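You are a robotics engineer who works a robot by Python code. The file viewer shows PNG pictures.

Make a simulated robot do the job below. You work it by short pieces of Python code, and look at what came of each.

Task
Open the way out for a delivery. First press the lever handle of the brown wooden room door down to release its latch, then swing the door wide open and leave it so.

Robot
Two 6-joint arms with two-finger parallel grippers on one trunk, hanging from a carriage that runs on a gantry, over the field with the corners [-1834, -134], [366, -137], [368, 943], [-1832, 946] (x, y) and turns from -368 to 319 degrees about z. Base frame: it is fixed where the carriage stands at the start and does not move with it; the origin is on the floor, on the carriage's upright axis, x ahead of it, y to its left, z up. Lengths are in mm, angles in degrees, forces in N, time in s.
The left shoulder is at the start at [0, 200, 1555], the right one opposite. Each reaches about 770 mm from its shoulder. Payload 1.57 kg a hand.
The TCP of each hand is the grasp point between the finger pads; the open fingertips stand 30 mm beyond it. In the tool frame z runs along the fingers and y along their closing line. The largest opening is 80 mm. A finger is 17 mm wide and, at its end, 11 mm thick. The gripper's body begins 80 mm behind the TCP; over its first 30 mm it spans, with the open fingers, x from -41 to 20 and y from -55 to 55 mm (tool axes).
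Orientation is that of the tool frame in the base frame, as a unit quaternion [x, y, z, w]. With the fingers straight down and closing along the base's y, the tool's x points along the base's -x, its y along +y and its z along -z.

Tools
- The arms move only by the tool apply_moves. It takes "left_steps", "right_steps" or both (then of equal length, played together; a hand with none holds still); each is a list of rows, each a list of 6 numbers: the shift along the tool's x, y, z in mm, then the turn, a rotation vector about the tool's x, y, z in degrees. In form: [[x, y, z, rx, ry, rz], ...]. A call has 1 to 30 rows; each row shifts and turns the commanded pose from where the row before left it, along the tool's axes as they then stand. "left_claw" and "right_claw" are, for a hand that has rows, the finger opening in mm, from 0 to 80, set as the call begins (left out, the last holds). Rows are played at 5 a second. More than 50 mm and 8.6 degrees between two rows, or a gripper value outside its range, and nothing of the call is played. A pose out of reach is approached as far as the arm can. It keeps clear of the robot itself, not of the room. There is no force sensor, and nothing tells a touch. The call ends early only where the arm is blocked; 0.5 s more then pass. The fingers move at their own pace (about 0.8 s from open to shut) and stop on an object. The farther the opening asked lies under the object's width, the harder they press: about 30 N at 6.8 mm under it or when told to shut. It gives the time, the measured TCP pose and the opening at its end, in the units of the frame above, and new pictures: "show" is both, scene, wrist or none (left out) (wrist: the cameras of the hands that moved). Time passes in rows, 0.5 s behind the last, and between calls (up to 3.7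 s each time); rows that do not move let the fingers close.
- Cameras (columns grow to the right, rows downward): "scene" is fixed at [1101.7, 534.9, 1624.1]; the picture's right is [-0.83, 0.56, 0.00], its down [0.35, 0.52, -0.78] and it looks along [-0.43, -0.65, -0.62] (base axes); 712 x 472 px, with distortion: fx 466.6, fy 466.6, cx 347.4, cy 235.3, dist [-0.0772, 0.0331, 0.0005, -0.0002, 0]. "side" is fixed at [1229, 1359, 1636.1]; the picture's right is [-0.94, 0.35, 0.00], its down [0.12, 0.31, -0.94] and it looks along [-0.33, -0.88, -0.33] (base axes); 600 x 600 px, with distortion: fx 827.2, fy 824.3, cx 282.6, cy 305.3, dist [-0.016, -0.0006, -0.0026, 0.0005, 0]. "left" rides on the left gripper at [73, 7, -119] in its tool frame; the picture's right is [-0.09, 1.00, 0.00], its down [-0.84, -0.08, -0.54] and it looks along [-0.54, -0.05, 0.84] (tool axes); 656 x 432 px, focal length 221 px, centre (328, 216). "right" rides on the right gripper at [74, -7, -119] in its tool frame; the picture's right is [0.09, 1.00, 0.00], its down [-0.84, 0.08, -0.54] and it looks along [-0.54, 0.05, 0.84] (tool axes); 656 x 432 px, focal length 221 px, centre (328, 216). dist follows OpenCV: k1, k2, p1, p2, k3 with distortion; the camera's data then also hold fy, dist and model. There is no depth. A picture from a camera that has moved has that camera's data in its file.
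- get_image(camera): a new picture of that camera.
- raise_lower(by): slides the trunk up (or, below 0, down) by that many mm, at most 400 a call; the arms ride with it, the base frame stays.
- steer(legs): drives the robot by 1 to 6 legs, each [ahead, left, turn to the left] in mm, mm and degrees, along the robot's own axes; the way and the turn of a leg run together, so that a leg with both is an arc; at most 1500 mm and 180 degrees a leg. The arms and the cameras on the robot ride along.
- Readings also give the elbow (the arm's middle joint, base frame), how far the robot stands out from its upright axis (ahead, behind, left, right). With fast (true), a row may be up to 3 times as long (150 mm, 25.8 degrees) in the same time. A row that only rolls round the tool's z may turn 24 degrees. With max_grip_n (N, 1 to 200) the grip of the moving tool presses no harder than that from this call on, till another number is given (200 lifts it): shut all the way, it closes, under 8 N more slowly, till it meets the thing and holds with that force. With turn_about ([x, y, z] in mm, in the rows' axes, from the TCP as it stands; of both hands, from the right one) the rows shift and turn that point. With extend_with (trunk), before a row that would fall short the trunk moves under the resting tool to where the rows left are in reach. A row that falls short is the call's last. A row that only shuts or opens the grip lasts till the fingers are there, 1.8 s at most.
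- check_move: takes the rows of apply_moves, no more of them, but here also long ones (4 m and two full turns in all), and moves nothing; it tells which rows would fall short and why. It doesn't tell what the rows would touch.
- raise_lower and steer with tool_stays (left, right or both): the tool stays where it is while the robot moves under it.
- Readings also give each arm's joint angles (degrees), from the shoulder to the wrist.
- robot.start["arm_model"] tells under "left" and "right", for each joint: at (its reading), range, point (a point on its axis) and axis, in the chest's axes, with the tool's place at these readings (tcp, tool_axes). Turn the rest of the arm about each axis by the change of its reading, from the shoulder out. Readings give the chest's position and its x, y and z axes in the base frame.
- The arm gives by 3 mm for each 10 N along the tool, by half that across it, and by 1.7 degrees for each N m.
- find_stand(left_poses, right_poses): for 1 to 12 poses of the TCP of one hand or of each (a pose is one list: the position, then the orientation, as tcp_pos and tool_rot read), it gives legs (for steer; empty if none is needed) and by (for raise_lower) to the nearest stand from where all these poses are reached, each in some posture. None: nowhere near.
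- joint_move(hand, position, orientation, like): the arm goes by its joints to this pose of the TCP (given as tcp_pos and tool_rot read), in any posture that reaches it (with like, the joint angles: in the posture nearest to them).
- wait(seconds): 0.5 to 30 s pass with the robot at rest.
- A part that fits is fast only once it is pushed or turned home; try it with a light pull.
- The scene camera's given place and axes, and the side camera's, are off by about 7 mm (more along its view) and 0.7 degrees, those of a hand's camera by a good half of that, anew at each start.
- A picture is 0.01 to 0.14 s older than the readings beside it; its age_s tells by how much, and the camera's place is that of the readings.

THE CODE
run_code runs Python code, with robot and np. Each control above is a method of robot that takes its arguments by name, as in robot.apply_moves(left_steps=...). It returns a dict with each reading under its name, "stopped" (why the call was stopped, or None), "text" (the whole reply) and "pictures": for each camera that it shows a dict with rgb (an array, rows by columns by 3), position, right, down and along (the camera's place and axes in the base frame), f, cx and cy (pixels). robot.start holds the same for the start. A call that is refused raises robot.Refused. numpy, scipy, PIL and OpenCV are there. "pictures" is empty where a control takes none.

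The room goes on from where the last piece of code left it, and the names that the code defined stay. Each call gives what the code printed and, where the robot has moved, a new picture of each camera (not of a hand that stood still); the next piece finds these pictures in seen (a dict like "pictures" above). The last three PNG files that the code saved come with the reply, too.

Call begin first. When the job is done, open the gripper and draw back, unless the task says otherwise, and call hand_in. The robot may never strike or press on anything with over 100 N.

Request:
begin()

```text
The code runs in /workdir/runs/start0.
clock: 0.0
left_tcp_pos: [419.4, 198.9, 1000.1]
left_tool_rot: [0.0, 0.969, 0.0, 0.248]
left_grip_width: 79.9
left_joint angles: [0.0, 9.6, 0.0, 72.9, 0.0, -53.8, 0.0]
left_elbow: [82.1, 199.9, 1263.0]
right_tcp_pos: [380.3, -398.0, 999.8]
right_tool_rot: [0.001, 1.0, 0.001, 0.0]
right_grip_width: 79.9
right_joint angles: [27.6, 50.4, 0.0, 4.6, 0.0, -55.0, -27.6]
right_elbow: [225.8, -315.6, 1387.6]
trunk travel left (down, up): [-554.0, 82.0]
robot x, y, heading: [-1.1, 1.7, -0.3]
stands out: [442.0, 94.0, 263.0, 453.0]
chest position: [0.3, 1.0, 1554.5]
chest axes: [[1.0, 0.0, 0.0], [0.0, 1.0, 0.0], [0.0, 0.0, 1.0]]
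at 0 s; pictures: scene, right, left, side
```

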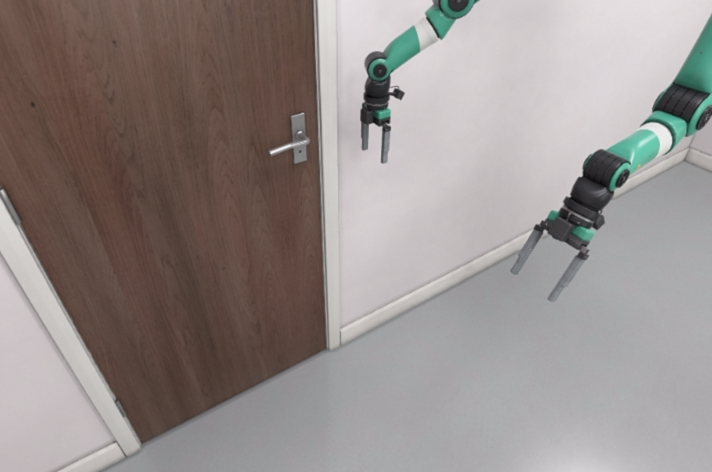

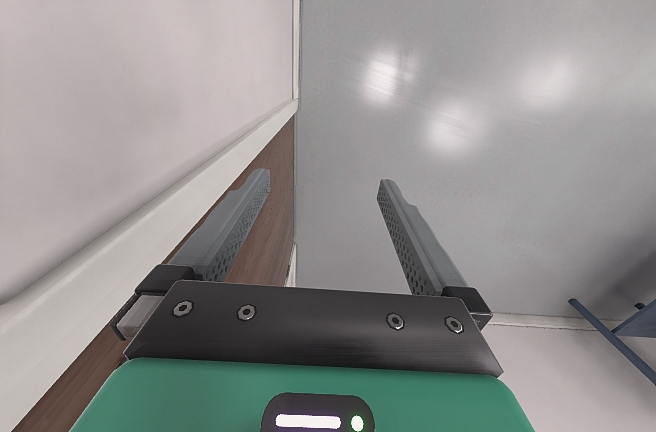

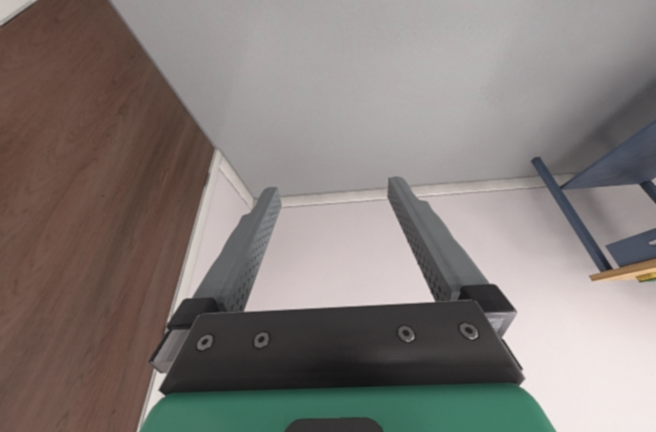

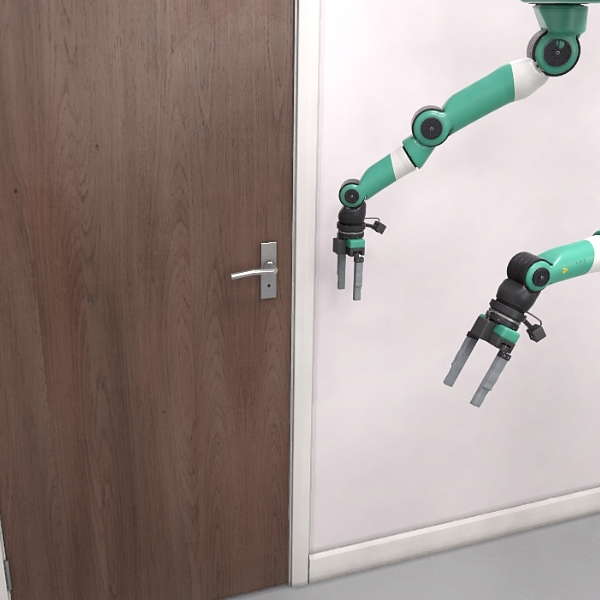

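```python
import pprint
from PIL import Image
s=robot.start
print(s.keys())
pprint.pprint(s['arm_model'])
print(s['text'])
for k,v in s['pictures'].items():
    print(k,{a:b for a,b in v.items() if a!='rgb'})
    Image.fromarray(v['rgb']).save(f'start_{k}.png')
Image.fromarray(s['pictures']['scene']['rgb']).resize((1424,944),Image.LANCZOS).save('a.png')
Image.fromarray(s['pictures']['side']['rgb']).resize((1200,1200),Image.LANCZOS).save('b.png')
```

```text
dict_keys(['stopped', 'text', 'clock', 'left_tcp_pos', 'left_tool_rot', 'left_grip_width', 'left_joint angles', 'left_elbow', 'right_tcp_pos', 'right_tool_rot', 'right_grip_width', 'right_joint angles', 'right_elbow', 'trunk travel left (down, up)', 'robot x, y, heading', 'stands out', 'chest position', 'chest axes', 'pictures', 'arm_model'])
{'left': {'at': [0.01, 9.57, 0.0, 72.93, 0.01, -53.85, 0.0],
          'axis': [[0.0, 0.0, 1.0],
                   [0.0003, -1.0, 0.0],
                   [0.0, 0.0, 0.0],
                   [0.0003, -1.0, 0.0],
                   [-0.9914, -0.0003, 0.1305],
                   [0.0003, -1.0, 0.0002],
                   [-0.4795, 0.0, 0.8776]],
          'point': [[0.0, 199.6, 95.2],
                    [0.0, 199.6, 0.0],
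                    [15.1, 199.6, -89.6],
                    [83.3, 199.6, -293.1],
                    [153.5, 199.6, -336.1],
                    [312.0, 199.6, -356.9],
                    [345.6, 199.6, -418.4]],
          'range': [[-107.0, 107.0],
                    [-66.0, 124.0],
                    [0.0, 0.0],
                    [2.0, 147.0],
                    [-164.0, 164.0],
                    [-55.0, 115.0],
                    [-172.0, 172.0]],
          'slides': [False, False, False, False, False, False, False],
          'tcp': [419.9, 199.6, -554.4],
          'tool_axes': [[-0.8776, -0.0003, -0.4795],
                        [-0.0002, 1.0, -0.0002],
                        [0.4795, 0.0, -0.8776]]},
 'right': {'at': [27.56, 50.42, 0.0, 4.59, 0.0, -55.0, -27.56],
           'axis': [[0.0, 0.0, -1.0],
                    [-0.4626, -0.8866, 0.0],
                    [0.0, 0.0, 0.0],
                    [-0.4626, -0.8866, 0.0],
                    [0.7263, -0.379, -0.5734],
                    [-0.4626, -0.8866, 0.0],
                    [0.0002, -0.0001, -1.0]],
           'point': [[0.0, -199.6, 95.2],
                     [0.0, -199.6, 0.0],
                     [62.1, -232.0, -57.9],
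                     [225.8, -317.4, -167.2],
                     [263.5, -337.1, -237.7],
                     [379.6, -397.7, -329.4],
                     [379.6, -397.7, -399.4]],
           'range': [[-107.0, 107.0],
                     [-66.0, 124.0],
                     [0.0, 0.0],
                     [2.0, 147.0],
                     [-164.0, 164.0],
                     [-55.0, 115.0],
                     [-172.0, 172.0]],
           'slides': [False, False, False, False, False, False, False],
           'tcp': [379.7, -397.7, -554.4],
           'tool_axes': [[-1.0, -0.0001, -0.0002],
                         [-0.0001, 1.0, -0.0001],
                         [0.0002, -0.0001, -1.0]]}}
clock: 0.0
left_tcp_pos: [419.4, 198.9, 1000.1]
left_tool_rot: [0.0, 0.969, 0.0, 0.248]
left_grip_width: 79.9
left_joint angles: [0.0, 9.6, 0.0, 72.9, 0.0, -53.8, 0.0]
left_elbow: [82.1, 199.9, 1263.0]
right_tcp_pos: [380.3, -398.0, 999.8]
right_tool_rot: [0.001, 1.0, 0.001, 0.0]
right_grip_width: 79.9
right_joint angles: [27.6, 50.4, 0.0, 4.6, 0.0, -55.0, -27.6]
right_elbow: [225.8, -315.6, 1387.6]
trunk travel left (down, up): [-554.0, 82.0]
robot x, y, heading: [-1.1, 1.7, -0.3]
stands out: [442.0, 94.0, 263.0, 453.0]
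chest position: [0.3, 1.0, 1554.5]
chest axes: [[1.0, 0.0, 0.0], [0.0, 1.0, 0.0], [0.0, 0.0, 1.0]]
scene {'position': array([1101.7,  534.9, 1624.1]), 'right': array([-0.8314,  0.5557,  0.    ]), 'down': array([ 0.3473,  0.5196, -0.7806]), 'along': array([-0.4338, -0.649 , -0.625 ]), 'f': 466.6, 'cx': 347.4, 'cy': 235.3, 'fy': 466.6, 'dist': array([-0.0772,  0.0331,  0.0005, -0.0002,  0.    ]), 'model': 'radial', 'age_s': 0.094}
right {'position': array([ 306.8, -404.8, 1117.6]), 'right': array([-9.170e-02,  9.957e-01, -9.000e-04]), 'down': array([0.8364, 0.0775, 0.5426]), 'along': array([ 0.5404,  0.0489, -0.84  ]), 'f': 221.1, 'cx': 328.0, 'cy': 216.0, 'age_s': 0.036}
left {'position': array([ 298.7,  207.1, 1068.4]), 'right': array([0.0803, 0.9958, 0.0441]), 'down': array([ 0.4744, -0.077 ,  0.8769]), 'along': array([ 0.8767, -0.0494, -0.4786]), 'f': 221.1, 'cx': 328.0, 'cy': 216.0, 'age_s': 0.033}
side {'position': array([1229. , 1359. , 1636.1]), 'right': array([-0.9369,  0.3495,  0.    ]), 'down': array([ 0.1153,  0.3092, -0.944 ]), 'along': array([-0.3299, -0.8845, -0.33  ]), 'f': 827.2, 'cx': 282.6, 'cy': 305.3, 'fy': 824.3, 'dist': array([-0.016 , -0.0006, -0.0026,  0.0005,  0.    ]), 'model': 'radial', 'age_s': 0.052}
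at 0 s; pictures: start_side.png, a.png, b.png
```

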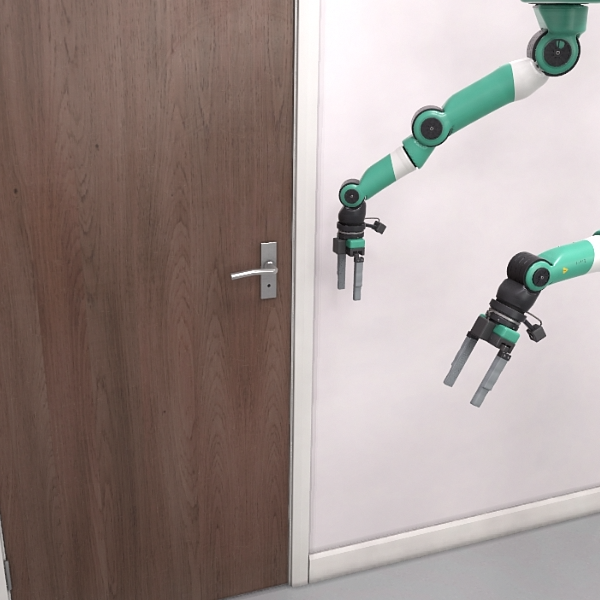

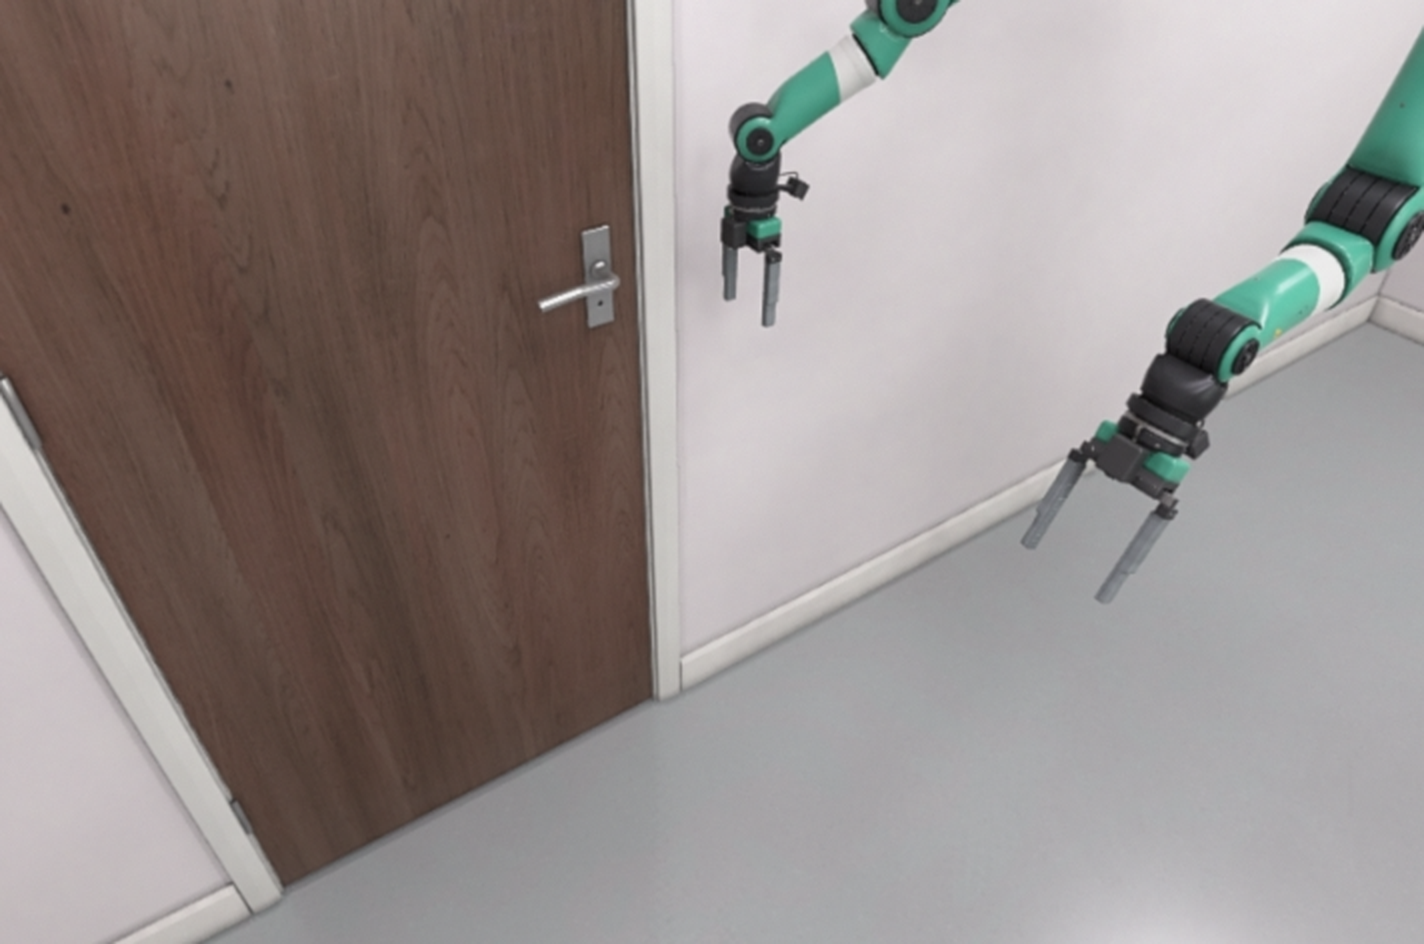

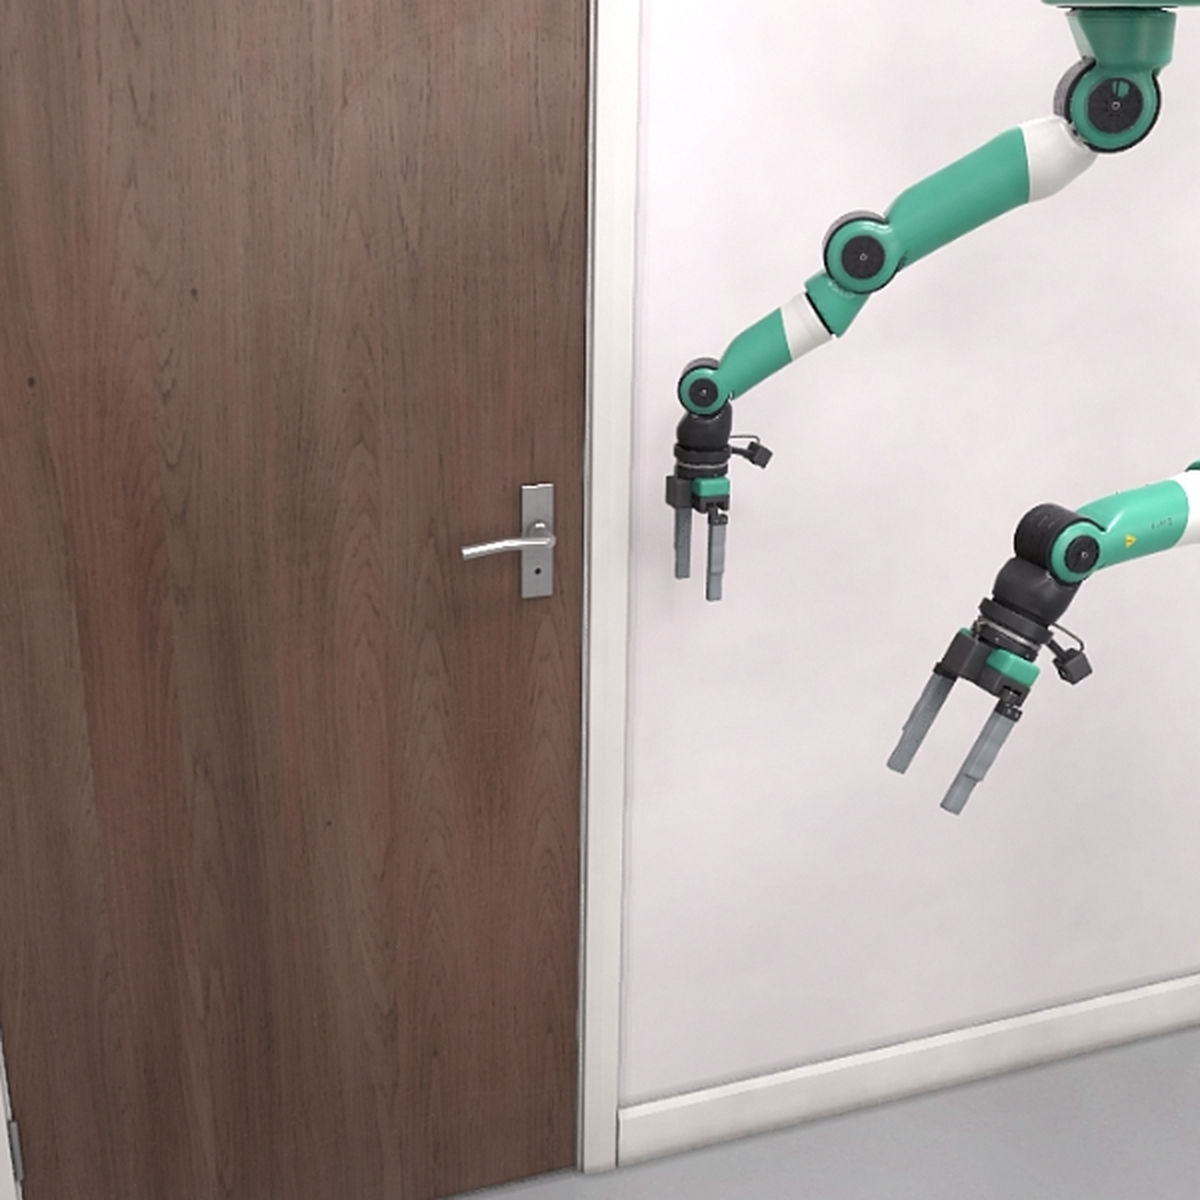

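```python
import cv2
from scipy.spatial.transform import Rotation as Rot
np.set_printoptions(precision=2,suppress=True,linewidth=150)
def ray(p,u,v):
    K=np.array([[p['f'],0,p['cx']],[0,p.get('fy',p['f']),p['cy']],[0,0,1.]])
    d=np.array(p.get('dist',np.zeros(5)),float)
    xy=cv2.undistortPoints(np.array([[[u,v]]],float),K,d)[0,0]
    r=xy[0]*np.array(p['right'])+xy[1]*np.array(p['down'])+np.array(p['along'])
    return np.array(p['position'],float),r/np.linalg.norm(r)
def proj(p,X):
    X=np.atleast_2d(X).astype(float)
    M=np.array([p['right'],p['down'],p['along']])
    c=(X-p['position'])@M.T
    K=np.array([[p['f'],0,p['cx']],[0,p.get('fy',p['f']),p['cy']],[0,0,1.]])
    d=np.array(p.get('dist',np.zeros(5)),float)
    return cv2.projectPoints(c,np.zeros(3),np.zeros(3),K,d)[0][:,0]
def tri(*rs):
    A=np.zeros((3,3));b=np.zeros(3)
    for o,d in rs:
        P=np.eye(3)-np.outer(d,d);A+=P;b+=P@o
    X=np.linalg.solve(A,b)
    return X,[np.linalg.norm(np.cross(X-o,d)) for o,d in rs]
def plane(r,ax,val):
    o,d=r;return o+d*(val-o[ax])/d[ax]
P=s['pictures'];sc=P['scene'];sd=P['side']
def T(a,b): return tri(ray(sc,a[0]/2-.25,a[1]/2-.25),ray(sd,b[0]/2-.25,b[1]/2-.25))
print('lever tip',T((541,305),(464,553)))
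print('plate TL',T((582,231),(522,486)))
print('plate TR',T((609,226),(553,484)))
print('plate BL',T((589,327),(523,598)))
print('plate BR',T((613,321),(552,595)))
print('keyhole',T((600,303),(538,571)))
print('elbow',T((614,282),(549,541)))
print('knot',T((66,209),(31,382)),T((228,86),(194,293)))
print('door bottom latch',T((654,697),(578,1168)))
print('frame bottom',T((681,692),(617,1167)))
print('hinge low',T((238,800),(12,1122)),T((248,833),(17,1180)))
for q in [(285,888),(654,697),(681,692),(253,912),(1372,320)]:
    print(q,plane(ray(sc,q[0]/2,q[1]/2),2,0))
print('tcp R', proj(sc,s['right_tcp_pos'])*2, proj(sd,s['right_tcp_pos'])*2)
print('tips R',T((729,298),(682,577)),T((768,324),(714,599)))
print('tips L',T((1029,546),(896,771)),T((1103,600),(950,811)))
def crop(p,box,k,name):
    Image.fromarray(p['rgb']).crop(box).resize(((box[2]-box[0])*k,(box[3]-box[1])*k),Image.BICUBIC).save(name)
crop(sc,(255,100,335,180),10,'a.png');crop(sd,(220,230,310,310),10,'b.png')
```

```text
lever tip (array([ 683.17, -445.44, 1052.93]), [np.float64(2.079354094566751), np.float64(2.0793540945665736)])
plate TL (array([ 597.2 , -484.44, 1117.32]), [np.float64(1.0560655697407781), np.float64(1.0560655697410393)])
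plate TR (array([ 559.64, -479.11, 1117.26]), [np.float64(0.3838993117167465), np.float64(0.3838993117168165)])
plate BL (array([ 593.91, -493.17,  970.01]), [np.float64(1.3315429152766878), np.float64(1.3315429152767984)])
plate BR (array([ 557.97, -487.59,  971.17]), [np.float64(0.6957503585010522), np.float64(0.6957503585010906)])
keyhole (array([ 576.05, -488.42, 1004.7 ]), [np.float64(0.7449432502951651), np.float64(0.7449432502952666)])
elbow (array([ 578.81, -439.6 , 1058.08]), [np.float64(0.9887872687273315), np.float64(0.988787268727576)])
knot (array([1146.9 , -518.94, 1274.11]), [np.float64(6.035151088424763), np.float64(6.035151088424444)]) (array([ 974.61, -453.12, 1373.67]), [np.float64(3.7085590446068037), np.float64(3.708559044606927)])
door bottom latch (array([ 511.86, -504.27,   77.11]), [np.float64(3.1950198914695087), np.float64(3.1950198914690366)])
frame bottom (array([ 460.43, -481.41,   81.46]), [np.float64(2.775216810987584), np.float64(2.7752168109876987)])
hinge low (array([1264.88, -516.86,  339.49]), [np.float64(8.85656719127655), np.float64(8.856567191276348)]) (array([1272.09, -514.72,  254.23]), [np.float64(5.073162740066248), np.float64(5.07316274006641)])
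(285, 888) [1267.19 -557.      0.  ]
(654, 697) [ 478.73 -554.5     0.  ]
(681, 692) [ 423.27 -533.55    0.  ]
(253, 912) [1328.41 -542.97    0.  ]
(1372, 320) [-2568.7   -510.77     0.  ]
tcp R [[752.63 294.37]] [[711.77 577.94]]
tips R (array([ 420.35, -400.49, 1005.54]), [np.float64(0.058115932080159645), np.float64(0.05811593207990614)]) (array([ 417.04, -315.66, 1003.65]), [np.float64(0.08217248907925416), np.float64(0.082172489079194)])
tips L (array([457.18, 163.49, 994.16]), [np.float64(1.1790517959412836), np.float64(1.1790517959413653)]) (array([456.41, 252.29, 993.89]), [np.float64(1.2170116424770252), np.float64(1.2170116424770834)])
at 0 s; pictures: a.png, b.png
```

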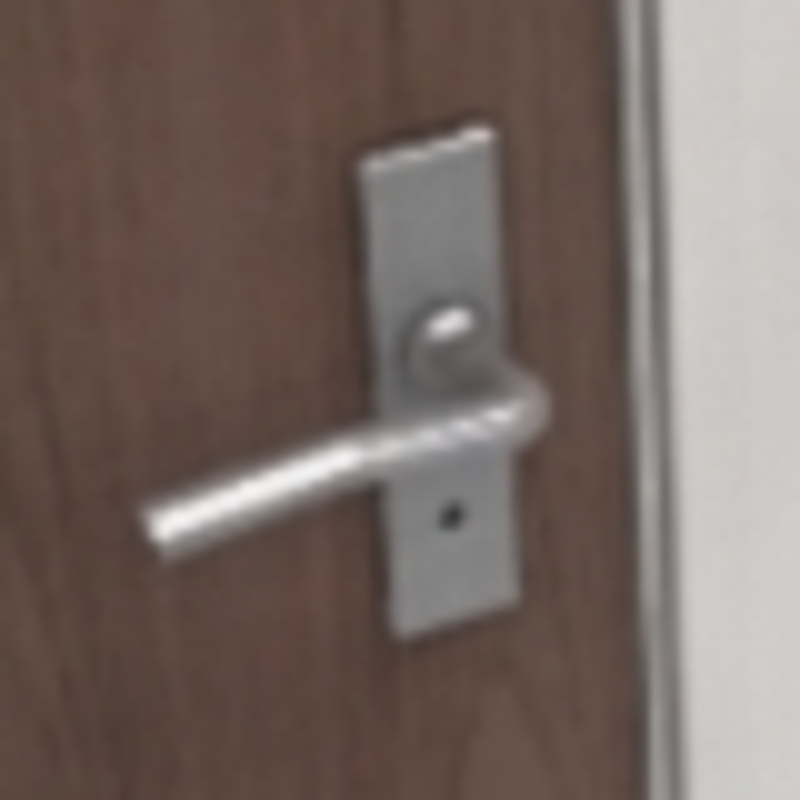

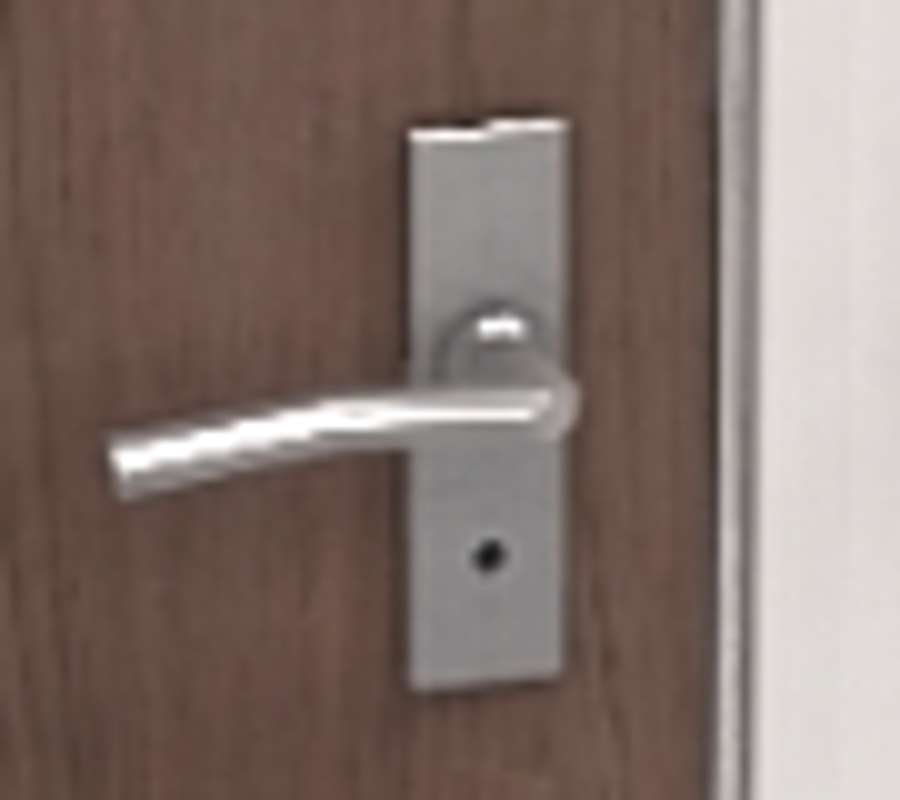

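```python
L=P['left'];Rr=P['right']
for nm,p,qs in [('L',L,[(537,160),(216,148),(253,209),(283,207),(570,176),(110,3)]),('R',Rr,[(572,301),(295,112),(296,243),(490,315),(299,5)])]:
    for q in qs: print(nm,q,plane(ray(p,*q),2,0))
AM=s['arm_model']
def fk(hand,q,chest=np.zeros(3),C=np.eye(3)):
    m=AM[hand];R=np.eye(3);t=np.zeros(3);pts=[]
    for i in range(7):
        a=np.array(m['axis'][i]);p=np.array(m['point'][i])
        pts.append(R@p+t)
        if np.linalg.norm(a)<.5: continue
        Ri=Rot.from_rotvec(a/np.linalg.norm(a)*np.radians(q[i]-m['at'][i])).as_matrix()
        t=R@(p-Ri@p)+t;R=R@Ri
    pos=R@np.array(m['tcp'])+t;Rt=R@np.array(m['tool_axes']).T
    return C@pos+chest,C@Rt,np.array(pts)@C.T+chest
print(fk('left',s['left_joint angles'],np.array(s['chest position'])))
print(Rot.from_quat(s['left_tool_rot']).as_matrix())
crop(L,(0,0,656,432),2,'a.png');crop(Rr,(0,0,656,432),2,'b.png')
```

```text
L (537, 160) [1648.28 1684.68    0.  ]
L (216, 148) [1255.48 -527.9     0.  ]
L (253, 209) [2008.81 -581.41    0.  ]
L (283, 207) [2015.93 -301.18    0.  ]
L (570, 176) [1892.78 2119.89    0.  ]
L (110, 3) [ 564.86 -540.98    0.  ]
R (572, 301) [1651.23 1676.17    0.  ]
R (295, 112) [ 470.77 -543.76    0.  ]
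R (296, 243) [1254.22 -528.67    0.  ]
R (490, 315) [1891.88 1115.65    0.  ]
R (299, 5) [ 104.5  -532.93    0.  ]
(array([ 420.53,  200.56, 1000.24]), array([[-0.88, -0.  ,  0.48],
       [-0.  ,  1.  ,  0.  ],
       [-0.48, -0.  , -0.88]]), array([[   0.3 ,  200.6 , 1649.7 ],
       [   0.3 ,  200.6 , 1554.5 ],
       [  15.45,  200.6 , 1464.91],
       [  83.75,  200.59, 1261.44],
       [ 153.95,  200.57, 1218.44],
       [ 312.45,  200.55, 1197.64],
       [ 346.11,  200.55, 1136.17]]))
[[-0.88  0.    0.48]
 [ 0.    1.    0.  ]
 [-0.48  0.   -0.88]]
at 0 s; pictures: a.png, b.png
```

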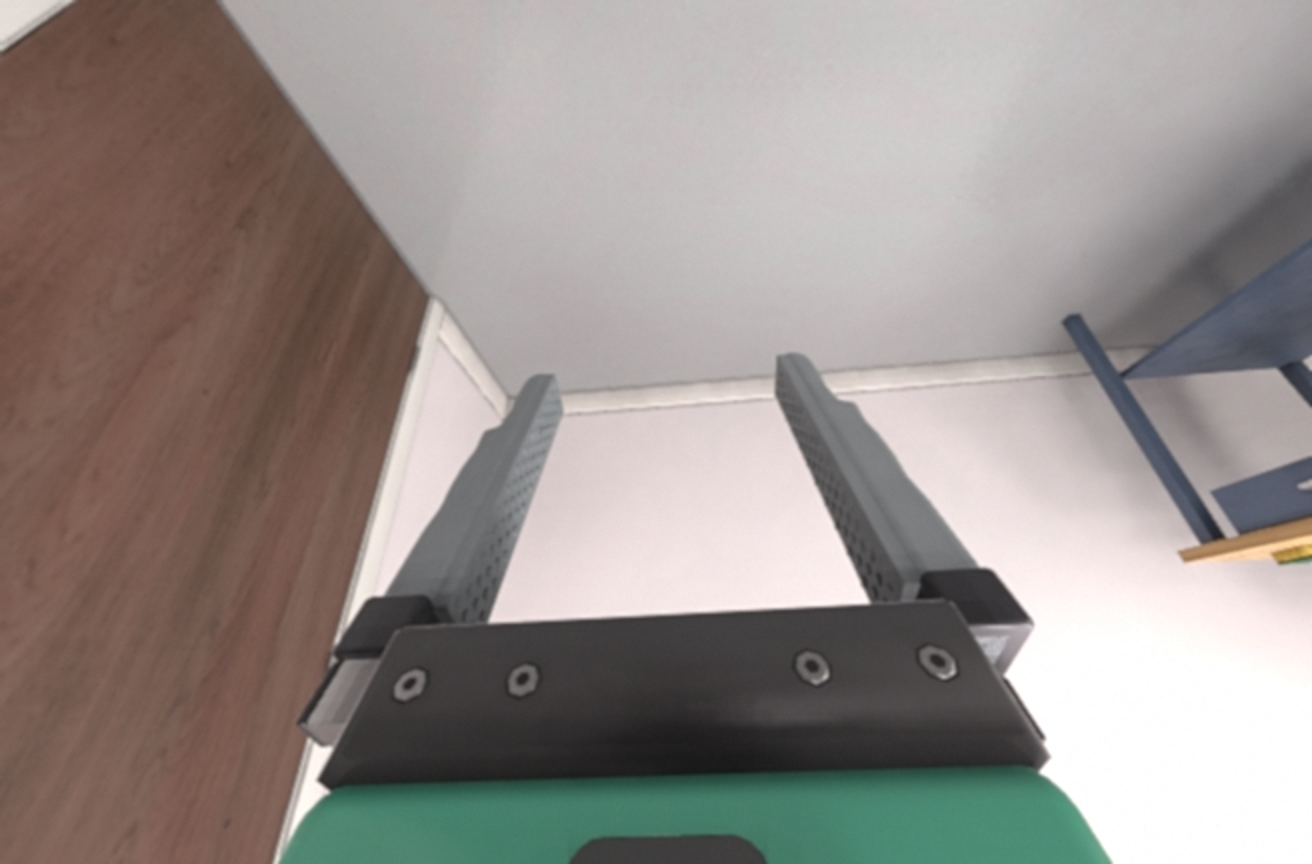

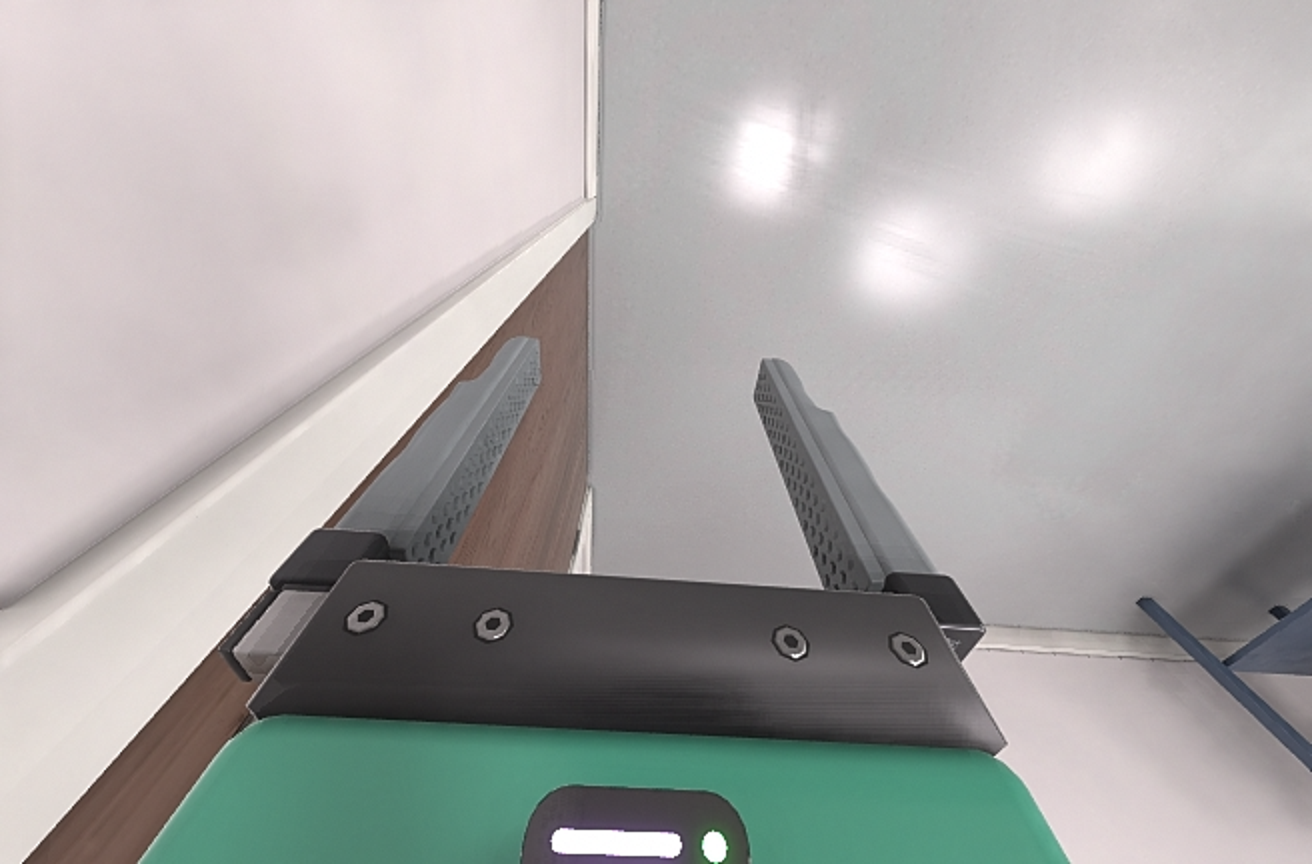

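```python
from scipy.optimize import least_squares
def Rz(a): return Rot.from_euler('z',a,degrees=True).as_matrix()
def ik(hand,pos,Rt,chest,head,q0=None,n=30):
    m=AM[hand];idx=[0,1,3,4,5,6];lo=np.array([m['range'][i][0] for i in idx]);hi=np.array([m['range'][i][1] for i in idx])
    C=Rz(head);out=[]
    def full(x): q=np.zeros(7);q[idx]=x;return q
    def res(x):
        p,R_,_=fk(hand,full(x),np.array(chest,float),C)
        return np.r_[p-pos,200*Rot.from_matrix(R_@Rt.T).as_rotvec()]
    rng=np.random.default_rng(0)
    starts=[np.clip(np.array(q0)[idx],lo+.01,hi-.01)] if q0 is not None else [lo+(hi-lo)*rng.random(6) for _ in range(n)]
    for x0 in starts:
        r=least_squares(res,x0,bounds=(lo,hi),max_nfev=60)
        e=np.linalg.norm(r.fun)
        if q0 is not None: return full(r.x),e
        if e<1 and not any(np.abs(full(r.x)-o).max()<2 for o in out): out.append(full(r.x))
    return out
last=s
def show(r):
    global last
    last=r
    print('stopped:',r['stopped']);print(r['text'])
r=robot.steer(legs=[[150,330,0],[0,0,-90],[0,195,0]]);show(r)
```

```text
stopped: None
clock: 7.5
left_tcp_pos: [540.7, -86.6, 1000.4]
left_tool_rot: [0.689, 0.681, -0.176, 0.173]
left_grip_width: 79.9
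left_joint angles: [0.0, 9.6, 0.0, 72.9, 0.0, -53.9, 0.0]
left_elbow: [543.6, 246.8, 1260.0]
right_tcp_pos: [-55.8, -41.1, 1000.2]
right_tool_rot: [0.712, 0.703, 0.0, 0.0]
right_grip_width: 79.9
right_joint angles: [27.6, 50.4, 0.0, 4.6, 0.0, -55.0, -27.5]
right_elbow: [26.1, 113.2, 1386.9]
trunk travel left (down, up): [-554.0, 82.0]
robot x, y, heading: [345.2, 337.2, -90.7]
stands out: [442.0, 94.0, 263.0, 453.0]
chest position: [345.9, 335.2, 1554.5]
chest axes: [[-0.012, -0.9999, 0.0], [0.9999, -0.012, 0.0], [0.0, 0.0, 1.0]]
at 8 s; pictures: scene, right, left, side
```

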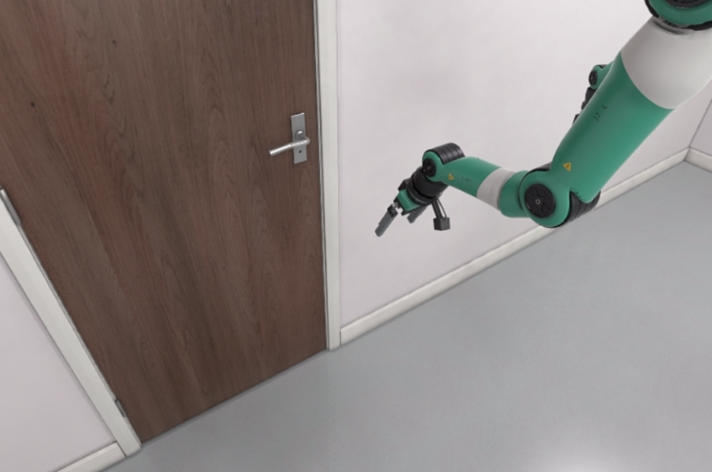

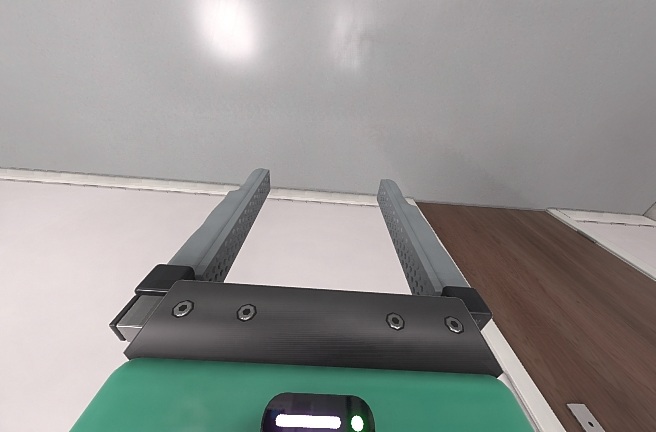

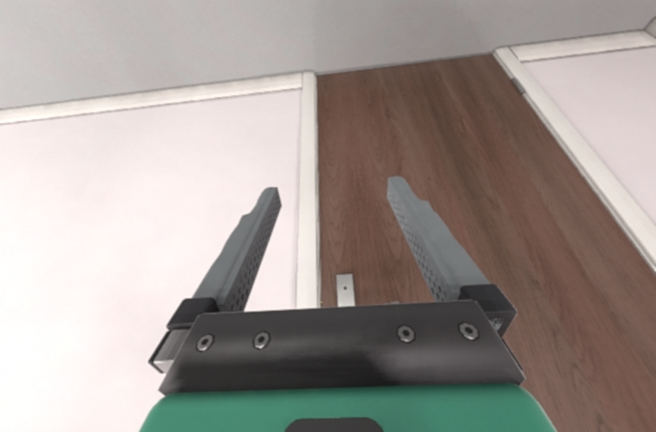

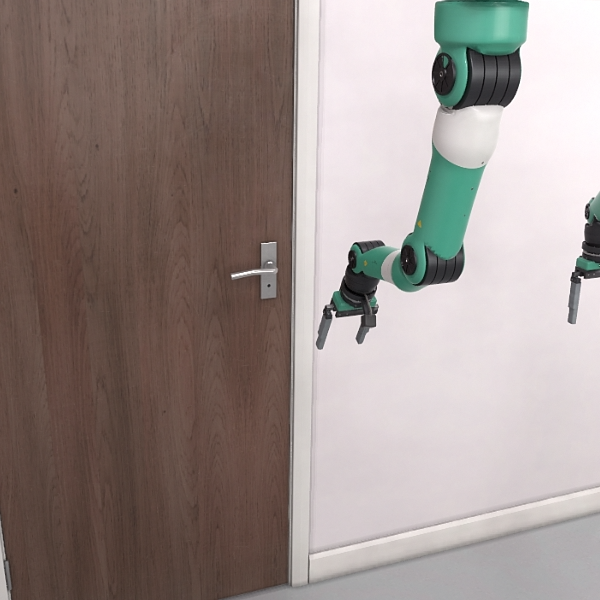

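```python
views=[dict(seen)]
def toolR(z,y):
    z=np.array(z,float);z/=np.linalg.norm(z);y=np.array(y,float);y-=z*(y@z);y/=np.linalg.norm(y)
    return np.c_[np.cross(y,z),y,z]
H=np.array([1265,-535,0.]);PV=np.array([540,-490,1025.]);G=np.array([615,-490,1025.])
def pose(th,ph,R0):
    Rl=Rot.from_euler('y',ph,degrees=True).as_matrix();Rd=Rz(-th)
    return H+Rd@(PV+Rl@(G-PV)-H),Rd@Rl@R0
for ysg in(1,-1):
  R0=toolR([0,-1,0],[0,0,ysg])
  for ch in([346,150,1300],[346,200,1200],[346,120,1350]):
    p,R_=pose(0,0,R0)
    for q in ik('left',p,R_,ch,-90.7,n=12):
        print(ysg,ch,q)
        for th,ph in[(0,20),(0,45),(5,45),(5,20),(5,0),(10,0),(20,0),(30,0),(40,0)]:
            q,e=ik('left',*pose(th,ph,R0),ch,-90.7,q0=q);print('    ',th,ph,q,round(e,1))
```

```text
1 [346, 150, 1300] [ 10.26  30.6    0.    59.93 -93.16   9.58   3.21]
     0 20 [  9.65  31.82   0.    51.41 -53.21  11.21 -17.31] 0.0
     0 45 [  7.27  34.33   0.    39.71 -22.74  17.23 -23.18] 0.0
     5 45 [ 12.41  19.17   0.    66.05 -74.52  17.37  28.82] 0.0
     5 20 [ 15.02  19.35   0.    72.49 -95.22  19.41  25.54] 0.0
     5 0 [  15.67   19.37    0.     78.66 -111.02   21.47   22.44] 0.0
     10 0 [  23.27   11.27    0.     90.59 -107.83   34.44   21.31] 0.0
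     20 0 [ 44.94   3.54   0.   100.68 -96.76  65.09  15.71] 0.0
     30 0 [ 67.72   8.92   0.    93.78 -88.45  96.86  12.8 ] 0.0
     40 0 [ 81.93  21.15   0.    75.66 -86.14 115.     7.84] 25.3
1 [346, 200, 1200] [   9.23   43.12    0.     60.58   32.38  -16.1  -121.35]
     0 20 [   8.68   42.6     0.     55.4    45.24  -11.29 -114.68] 0.0
     0 45 [   6.55   42.44    0.     49.09   75.34   -6.05 -120.26] 0.0
     5 45 [ 10.99  28.78   0.    74.45  50.06 -20.12 -93.27] 0.0
     5 20 [  13.3    30.62    0.     77.89   45.    -25.33 -112.1 ] 0.0
     5 0 [  13.9    32.1     0.     81.58   39.32  -29.54 -125.47] 0.0
     10 0 [  20.33   24.24    0.     95.45   48.96  -40.97 -130.93] 0.0
     20 0 [  35.62   12.05    0.    109.76   70.16  -55.   -143.08] 21.8
     30 0 [  47.45    0.6     0.    117.09   84.    -55.   -151.77] 89.7
     40 0 [  59.32   -2.49    0.    117.58   93.55  -55.   -154.62] 167.3
1 [346, 200, 1200] [   9.23   43.11    0.     60.63 -147.7    16.14   58.74]
     0 20 [   8.69   42.6     0.     55.45 -134.91   11.32   65.47] 0.0
     0 45 [   6.56   42.44    0.     49.14 -104.96    6.07   60.05] 0.0
     5 45 [  10.99   28.78    0.     74.5  -130.02   20.15   86.81] 0.0
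     5 20 [  13.31   30.62    0.     77.93 -135.06   25.36   67.96] 0.0
     5 0 [  13.9    32.09    0.     81.62 -140.73   29.57   54.58] 0.0
     10 0 [  20.33   24.24    0.     95.49 -131.07   41.     49.11] 0.0
     20 0 [  38.79   15.7     0.    109.34 -109.67   64.36   39.56] 0.0
     30 0 [ 59.92  17.98   0.   105.78 -90.43  89.36  33.76] 0.0
     40 0 [ 75.44  30.47   0.    84.56 -78.97 112.29  27.21] 0.0
1 [346, 120, 1350] [ 10.97  25.54   0.    56.4  127.74 -13.04 141.54]
     0 20 [ 10.32  28.14   0.    45.23 149.35 -19.14 139.24] 0.0
     0 45 [  8.06  33.46   0.    27.89 164.   -29.33 149.  ] 1.9
     5 45 [ 12.51  17.05   0.    54.52 140.22 -25.14 172.  ] 6.9
     5 20 [ 16.03  15.45   0.    64.98 116.28 -22.53 172.  ] 3.3
     5 0 [ 16.94  14.33   0.    73.32  97.57 -21.42 172.  ] 2.3
     10 0 [ 25.28   6.73   0.    81.18  97.35 -34.8  172.  ] 10.0
     20 0 [ 42.89  -4.87   0.    92.44  96.47 -55.   172.  ] 34.9
     30 0 [ 53.51 -15.2    0.   102.64  95.88 -55.   172.  ] 117.2
     40 0 [ 65.13 -16.13   0.   103.74  95.3  -55.   172.  ] 206.7
1 [346, 120, 1350] [ 11.    25.54   0.    56.4  -52.33  13.06 -38.4 ]
     0 20 [ 10.34  28.14   0.    45.21 -30.68  19.17 -40.73] 0.0
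     0 45 [  7.78  34.64   0.    24.93 -13.79  31.16 -33.14] 0.0
     5 45 [ 13.46  16.12   0.    58.05 -49.59  23.63   2.1 ] 0.0
     5 20 [ 16.27  15.09   0.    66.65 -69.05  22.11  -2.44] 0.0
     5 0 [ 16.98  14.14   0.    74.4  -86.27  21.34  -4.  ] 0.0
     10 0 [ 25.46   6.13   0.    85.35 -92.13  34.79   2.59] 0.0
     20 0 [ 49.43  -0.45   0.    93.28 -91.1   68.76   3.04] 0.0
     30 0 [ 72.9    7.08   0.    84.13 -89.74 102.2    1.24] 0.0
     40 0 [ 85.65  19.24   0.    66.75 -92.49 115.    -4.73] 43.4
-1 [346, 150, 1300] [10.24 30.6   0.   59.91 86.95 -9.56  3.1 ]
     0 20 [  9.63  31.82   0.    51.41 126.82 -11.19 -17.34] 0.0
     0 45 [  7.25  34.33   0.    39.73 157.27 -17.2  -23.18] 0.0
     5 45 [ 12.4   19.18   0.    66.03 105.54 -17.36  28.76] 0.0
     5 20 [ 15.    19.35   0.    72.46  84.83 -19.39  25.48] 0.0
     5 0 [ 15.66  19.37   0.    78.63  69.03 -21.45  22.38] 0.0
     10 0 [ 23.25  11.28   0.    90.55  72.19 -34.42  21.27] 0.0
     20 0 [ 40.61  -0.14   0.   103.17  82.63 -55.    14.94] 22.4
     30 0 [ 51.27 -10.96   0.   111.35  88.23 -55.    10.56] 103.7
     40 0 [ 62.74 -12.76   0.   111.8   92.1  -55.     9.2 ] 190.9
-1 [346, 200, 1200] [  9.24  43.12   0.    60.59  32.37 -16.11  58.66]
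     0 20 [  8.69  42.6    0.    55.4   45.23 -11.3   65.33] 0.0
     0 45 [ 6.55 42.44  0.   49.09 75.32 -6.06 59.76] 0.0
     5 45 [ 10.99  28.79   0.    74.45  50.06 -20.13  86.72] 0.0
     5 20 [ 13.31  30.62   0.    77.89  45.   -25.34  67.9 ] 0.0
     5 0 [ 13.9   32.1    0.    81.58  39.31 -29.55  54.54] 0.0
     10 0 [ 20.33  24.25   0.    95.45  48.95 -40.97  49.08] 0.0
     20 0 [ 35.62  12.05   0.   109.76  70.15 -55.    36.92] 21.8
     30 0 [ 47.45   0.6    0.   117.09  84.   -55.    28.24] 89.7
     40 0 [ 59.32  -2.49   0.   117.58  93.55 -55.    25.39] 167.3
-1 [346, 200, 1200] [   9.23   43.11    0.     60.63 -147.71   16.14 -121.25]
     0 20 [   8.69   42.6     0.     55.45 -134.92   11.33 -114.52] 0.0
     0 45 [   6.56   42.44    0.     49.14 -104.98    6.08 -119.93] 0.0
     5 45 [  11.     28.78    0.     74.5  -130.01   20.16  -93.2 ] 0.0
     5 20 [  13.31   30.62    0.     77.93 -135.06   25.37 -112.04] 0.0
     5 0 [  13.9    32.09    0.     81.63 -140.73   29.58 -125.41] 0.0
     10 0 [  20.33   24.24    0.     95.49 -131.08   41.   -130.88] 0.0
     20 0 [  38.79   15.7     0.    109.34 -109.67   64.37 -140.43] 0.0
     30 0 [  59.92   17.98    0.    105.77  -90.43   89.36 -146.24] 0.0
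     40 0 [  75.44   30.47    0.     84.56  -78.97  112.29 -152.79] 0.0
-1 [346, 120, 1350] [ 11.    25.53   0.    56.4  -52.37  13.06 141.64]
     0 20 [ 10.34  28.14   0.    45.22 -30.71  19.16 139.29] 0.0
     0 45 [  7.78  34.64   0.    24.94 -13.8   31.16 146.88] 0.0
     5 45 [ 12.54  17.05   0.    54.49 -39.79  25.18 172.  ] 6.9
     5 20 [ 16.06  15.46   0.    64.97 -63.72  22.56 172.  ] 3.3
     5 0 [ 16.96  14.34   0.    73.33 -82.44  21.44 172.  ] 2.3
     10 0 [ 25.31   6.73   0.    81.18 -82.65  34.82 172.  ] 10.0
     20 0 [ 49.17   0.54   0.    86.06 -84.35  68.87 172.  ] 19.4
     30 0 [ 72.64   9.31   0.    75.61 -88.22 103.14 172.  ] 19.9
     40 0 [ 85.45  20.37   0.    63.42 -93.11 115.   172.  ] 43.9
-1 [346, 120, 1350] [ 10.97  25.54   0.    56.4  127.7  -13.04 -38.42]
     0 20 [ 10.32  28.14   0.    45.24 149.33 -19.14 -40.73] 0.0
     0 45 [  8.06  33.47   0.    27.88 164.   -29.34 -31.  ] 1.9
     5 45 [ 13.44  16.12   0.    58.05 130.44 -23.61   2.08] 0.0
     5 20 [ 16.25  15.09   0.    66.64 110.98 -22.09  -2.48] 0.0
     5 0 [ 16.96  14.14   0.    74.38  93.77 -21.32  -4.05] 0.0
     10 0 [ 25.44   6.13   0.    85.32  87.89 -34.77   2.57] 0.0
     20 0 [ 43.12  -5.45   0.    98.16  88.59 -55.     3.07] 29.6
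     30 0 [ 53.68 -15.41   0.   106.94  89.8  -55.     1.55] 115.5
     40 0 [ 65.28 -16.22   0.   107.46  90.39 -55.     1.27] 205.6
at 8 s; pictures: none, as the robot has not moved
```

```python
r=robot.raise_lower(by=-250);last=r;print(r['stopped'],r['chest position'])
R0=toolR([0,-1,0],[0,0,1])
tgt=np.array([680,-240,1025.])
qs=ik('left',tgt,R0,r['chest position'],r['robot x, y, heading'][2],n=15);print(qs)
q=[x for x in qs if x[4]<0 and x[5]>0][0]
r=robot.joint_move(hand='left',position=tgt.tolist(),orientation=Rot.from_matrix(R0).as_quat().tolist(),like=q.tolist());show(r)
```

```text
None [346.9, 335.1, 1305.6]
[array([  21.82,   19.95,    0.  ,   76.38,   74.01,  -21.92, -162.83]), array([  21.84,   19.94,    0.  ,   76.42, -106.05,   21.94,   17.24])]
stopped: None
clock: 13.8
left_tcp_pos: [679.9, -239.6, 1024.7]
left_tool_rot: [0.706, 0.0, 0.001, 0.708]
left_grip_width: 79.9
left_joint angles: [21.8, 20.0, 0.0, 76.4, -105.7, 22.0, 16.9]
left_elbow: [593.9, 205.3, 1031.5]
right_tcp_pos: [-56.5, -39.7, 750.7]
right_tool_rot: [0.712, 0.703, 0.0, 0.0]
right_grip_width: 79.9
right_joint angles: [27.6, 50.2, 0.0, 5.0, 0.0, -55.2, -27.6]
right_elbow: [27.6, 111.6, 1136.7]
trunk travel left (down, up): [-304.0, 332.0]
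robot x, y, heading: [347.2, 337.2, -90.8]
stands out: [601.0, 94.0, 436.0, 453.0]
chest position: [346.9, 335.0, 1305.6]
chest axes: [[-0.0119, -0.9999, 0.0], [0.9999, -0.0119, 0.0], [0.0, 0.0, 1.0]]
at 14 s; pictures: scene, right, left, side
```

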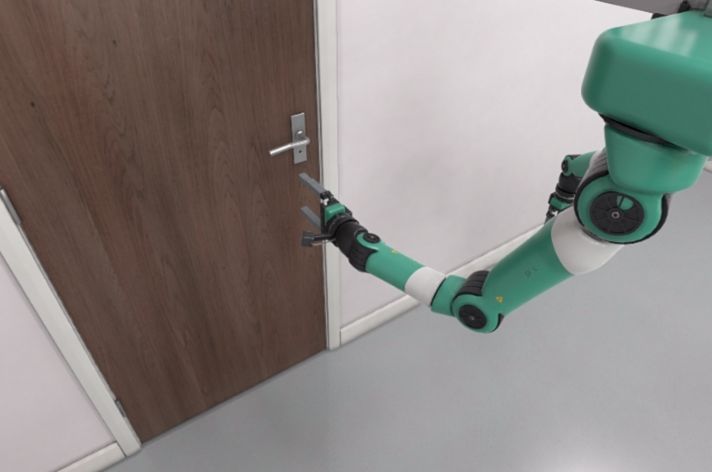

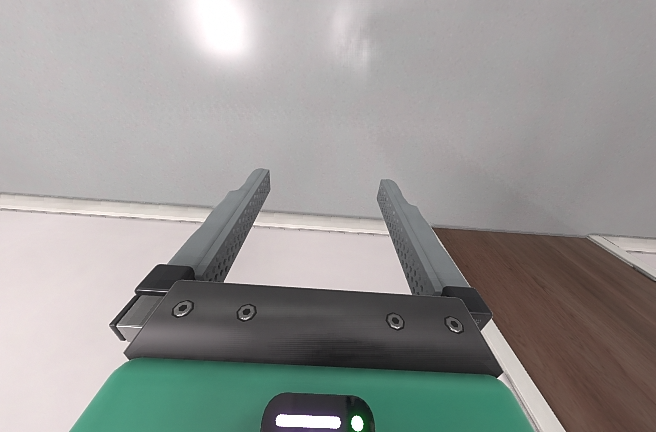

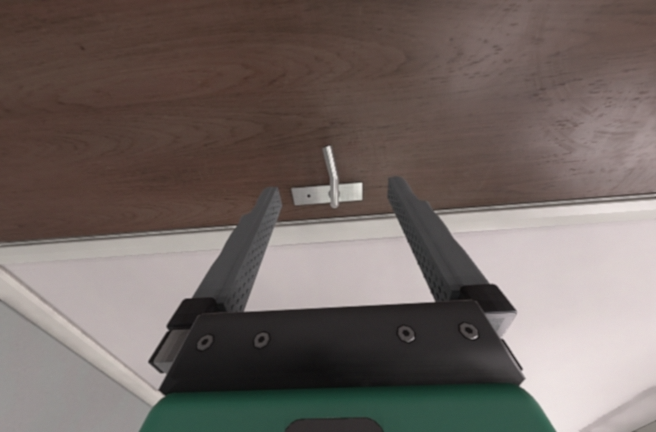

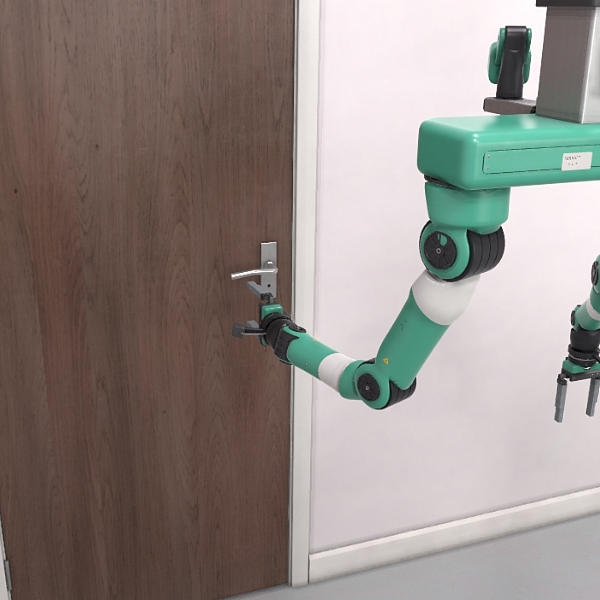

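```python
views.append(dict(seen));reads={1:last}
print(tri(ray(views[0]['left'],345.3,288.2),ray(seen['left'],309,196)))
def goto(x,y,h=None,**kw):
    X,Y,Hd=last['robot x, y, heading']
    d=Rz(-Hd)@np.array([x-X,y-Y,0])
    legs=[[float(d[0]),float(d[1]),0]]
    if h is not None: legs.append([0,0,float(h-Hd)])
    return robot.steer(legs=legs,**kw)
crop(seen['left'],(280,130,380,220),10,'a.png')
r=goto(265,230);show(r)
```

```text
(array([ 544.39, -530.31,  970.18]), [np.float64(3.6921281679906963), np.float64(3.692128167990853)])
stopped: None
clock: 15.5
left_tcp_pos: [599.7, -345.7, 1025.4]
left_tool_rot: [0.706, 0.0, 0.001, 0.708]
left_grip_width: 79.9
left_joint angles: [21.8, 20.0, 0.0, 76.4, -105.7, 22.0, 16.9]
left_elbow: [510.8, 103.0, 1032.8]
right_tcp_pos: [-136.3, -146.4, 750.4]
right_tool_rot: [0.712, 0.703, 0.0, 0.0]
right_grip_width: 79.9
right_joint angles: [27.6, 50.0, 0.0, 5.4, 0.0, -55.4, -27.6]
right_elbow: [-54.6, 5.9, 1137.6]
trunk travel left (down, up): [-305.0, 331.0]
robot x, y, heading: [267.6, 228.0, -90.6]
stands out: [601.0, 94.0, 436.0, 453.0]
chest position: [265.9, 228.2, 1305.4]
chest axes: [[-0.012, -0.9999, -0.0002], [0.9999, -0.012, 0.0001], [-0.0001, -0.0002, 1.0]]
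at 15 s; pictures: scene, right, left, side, a.png
```

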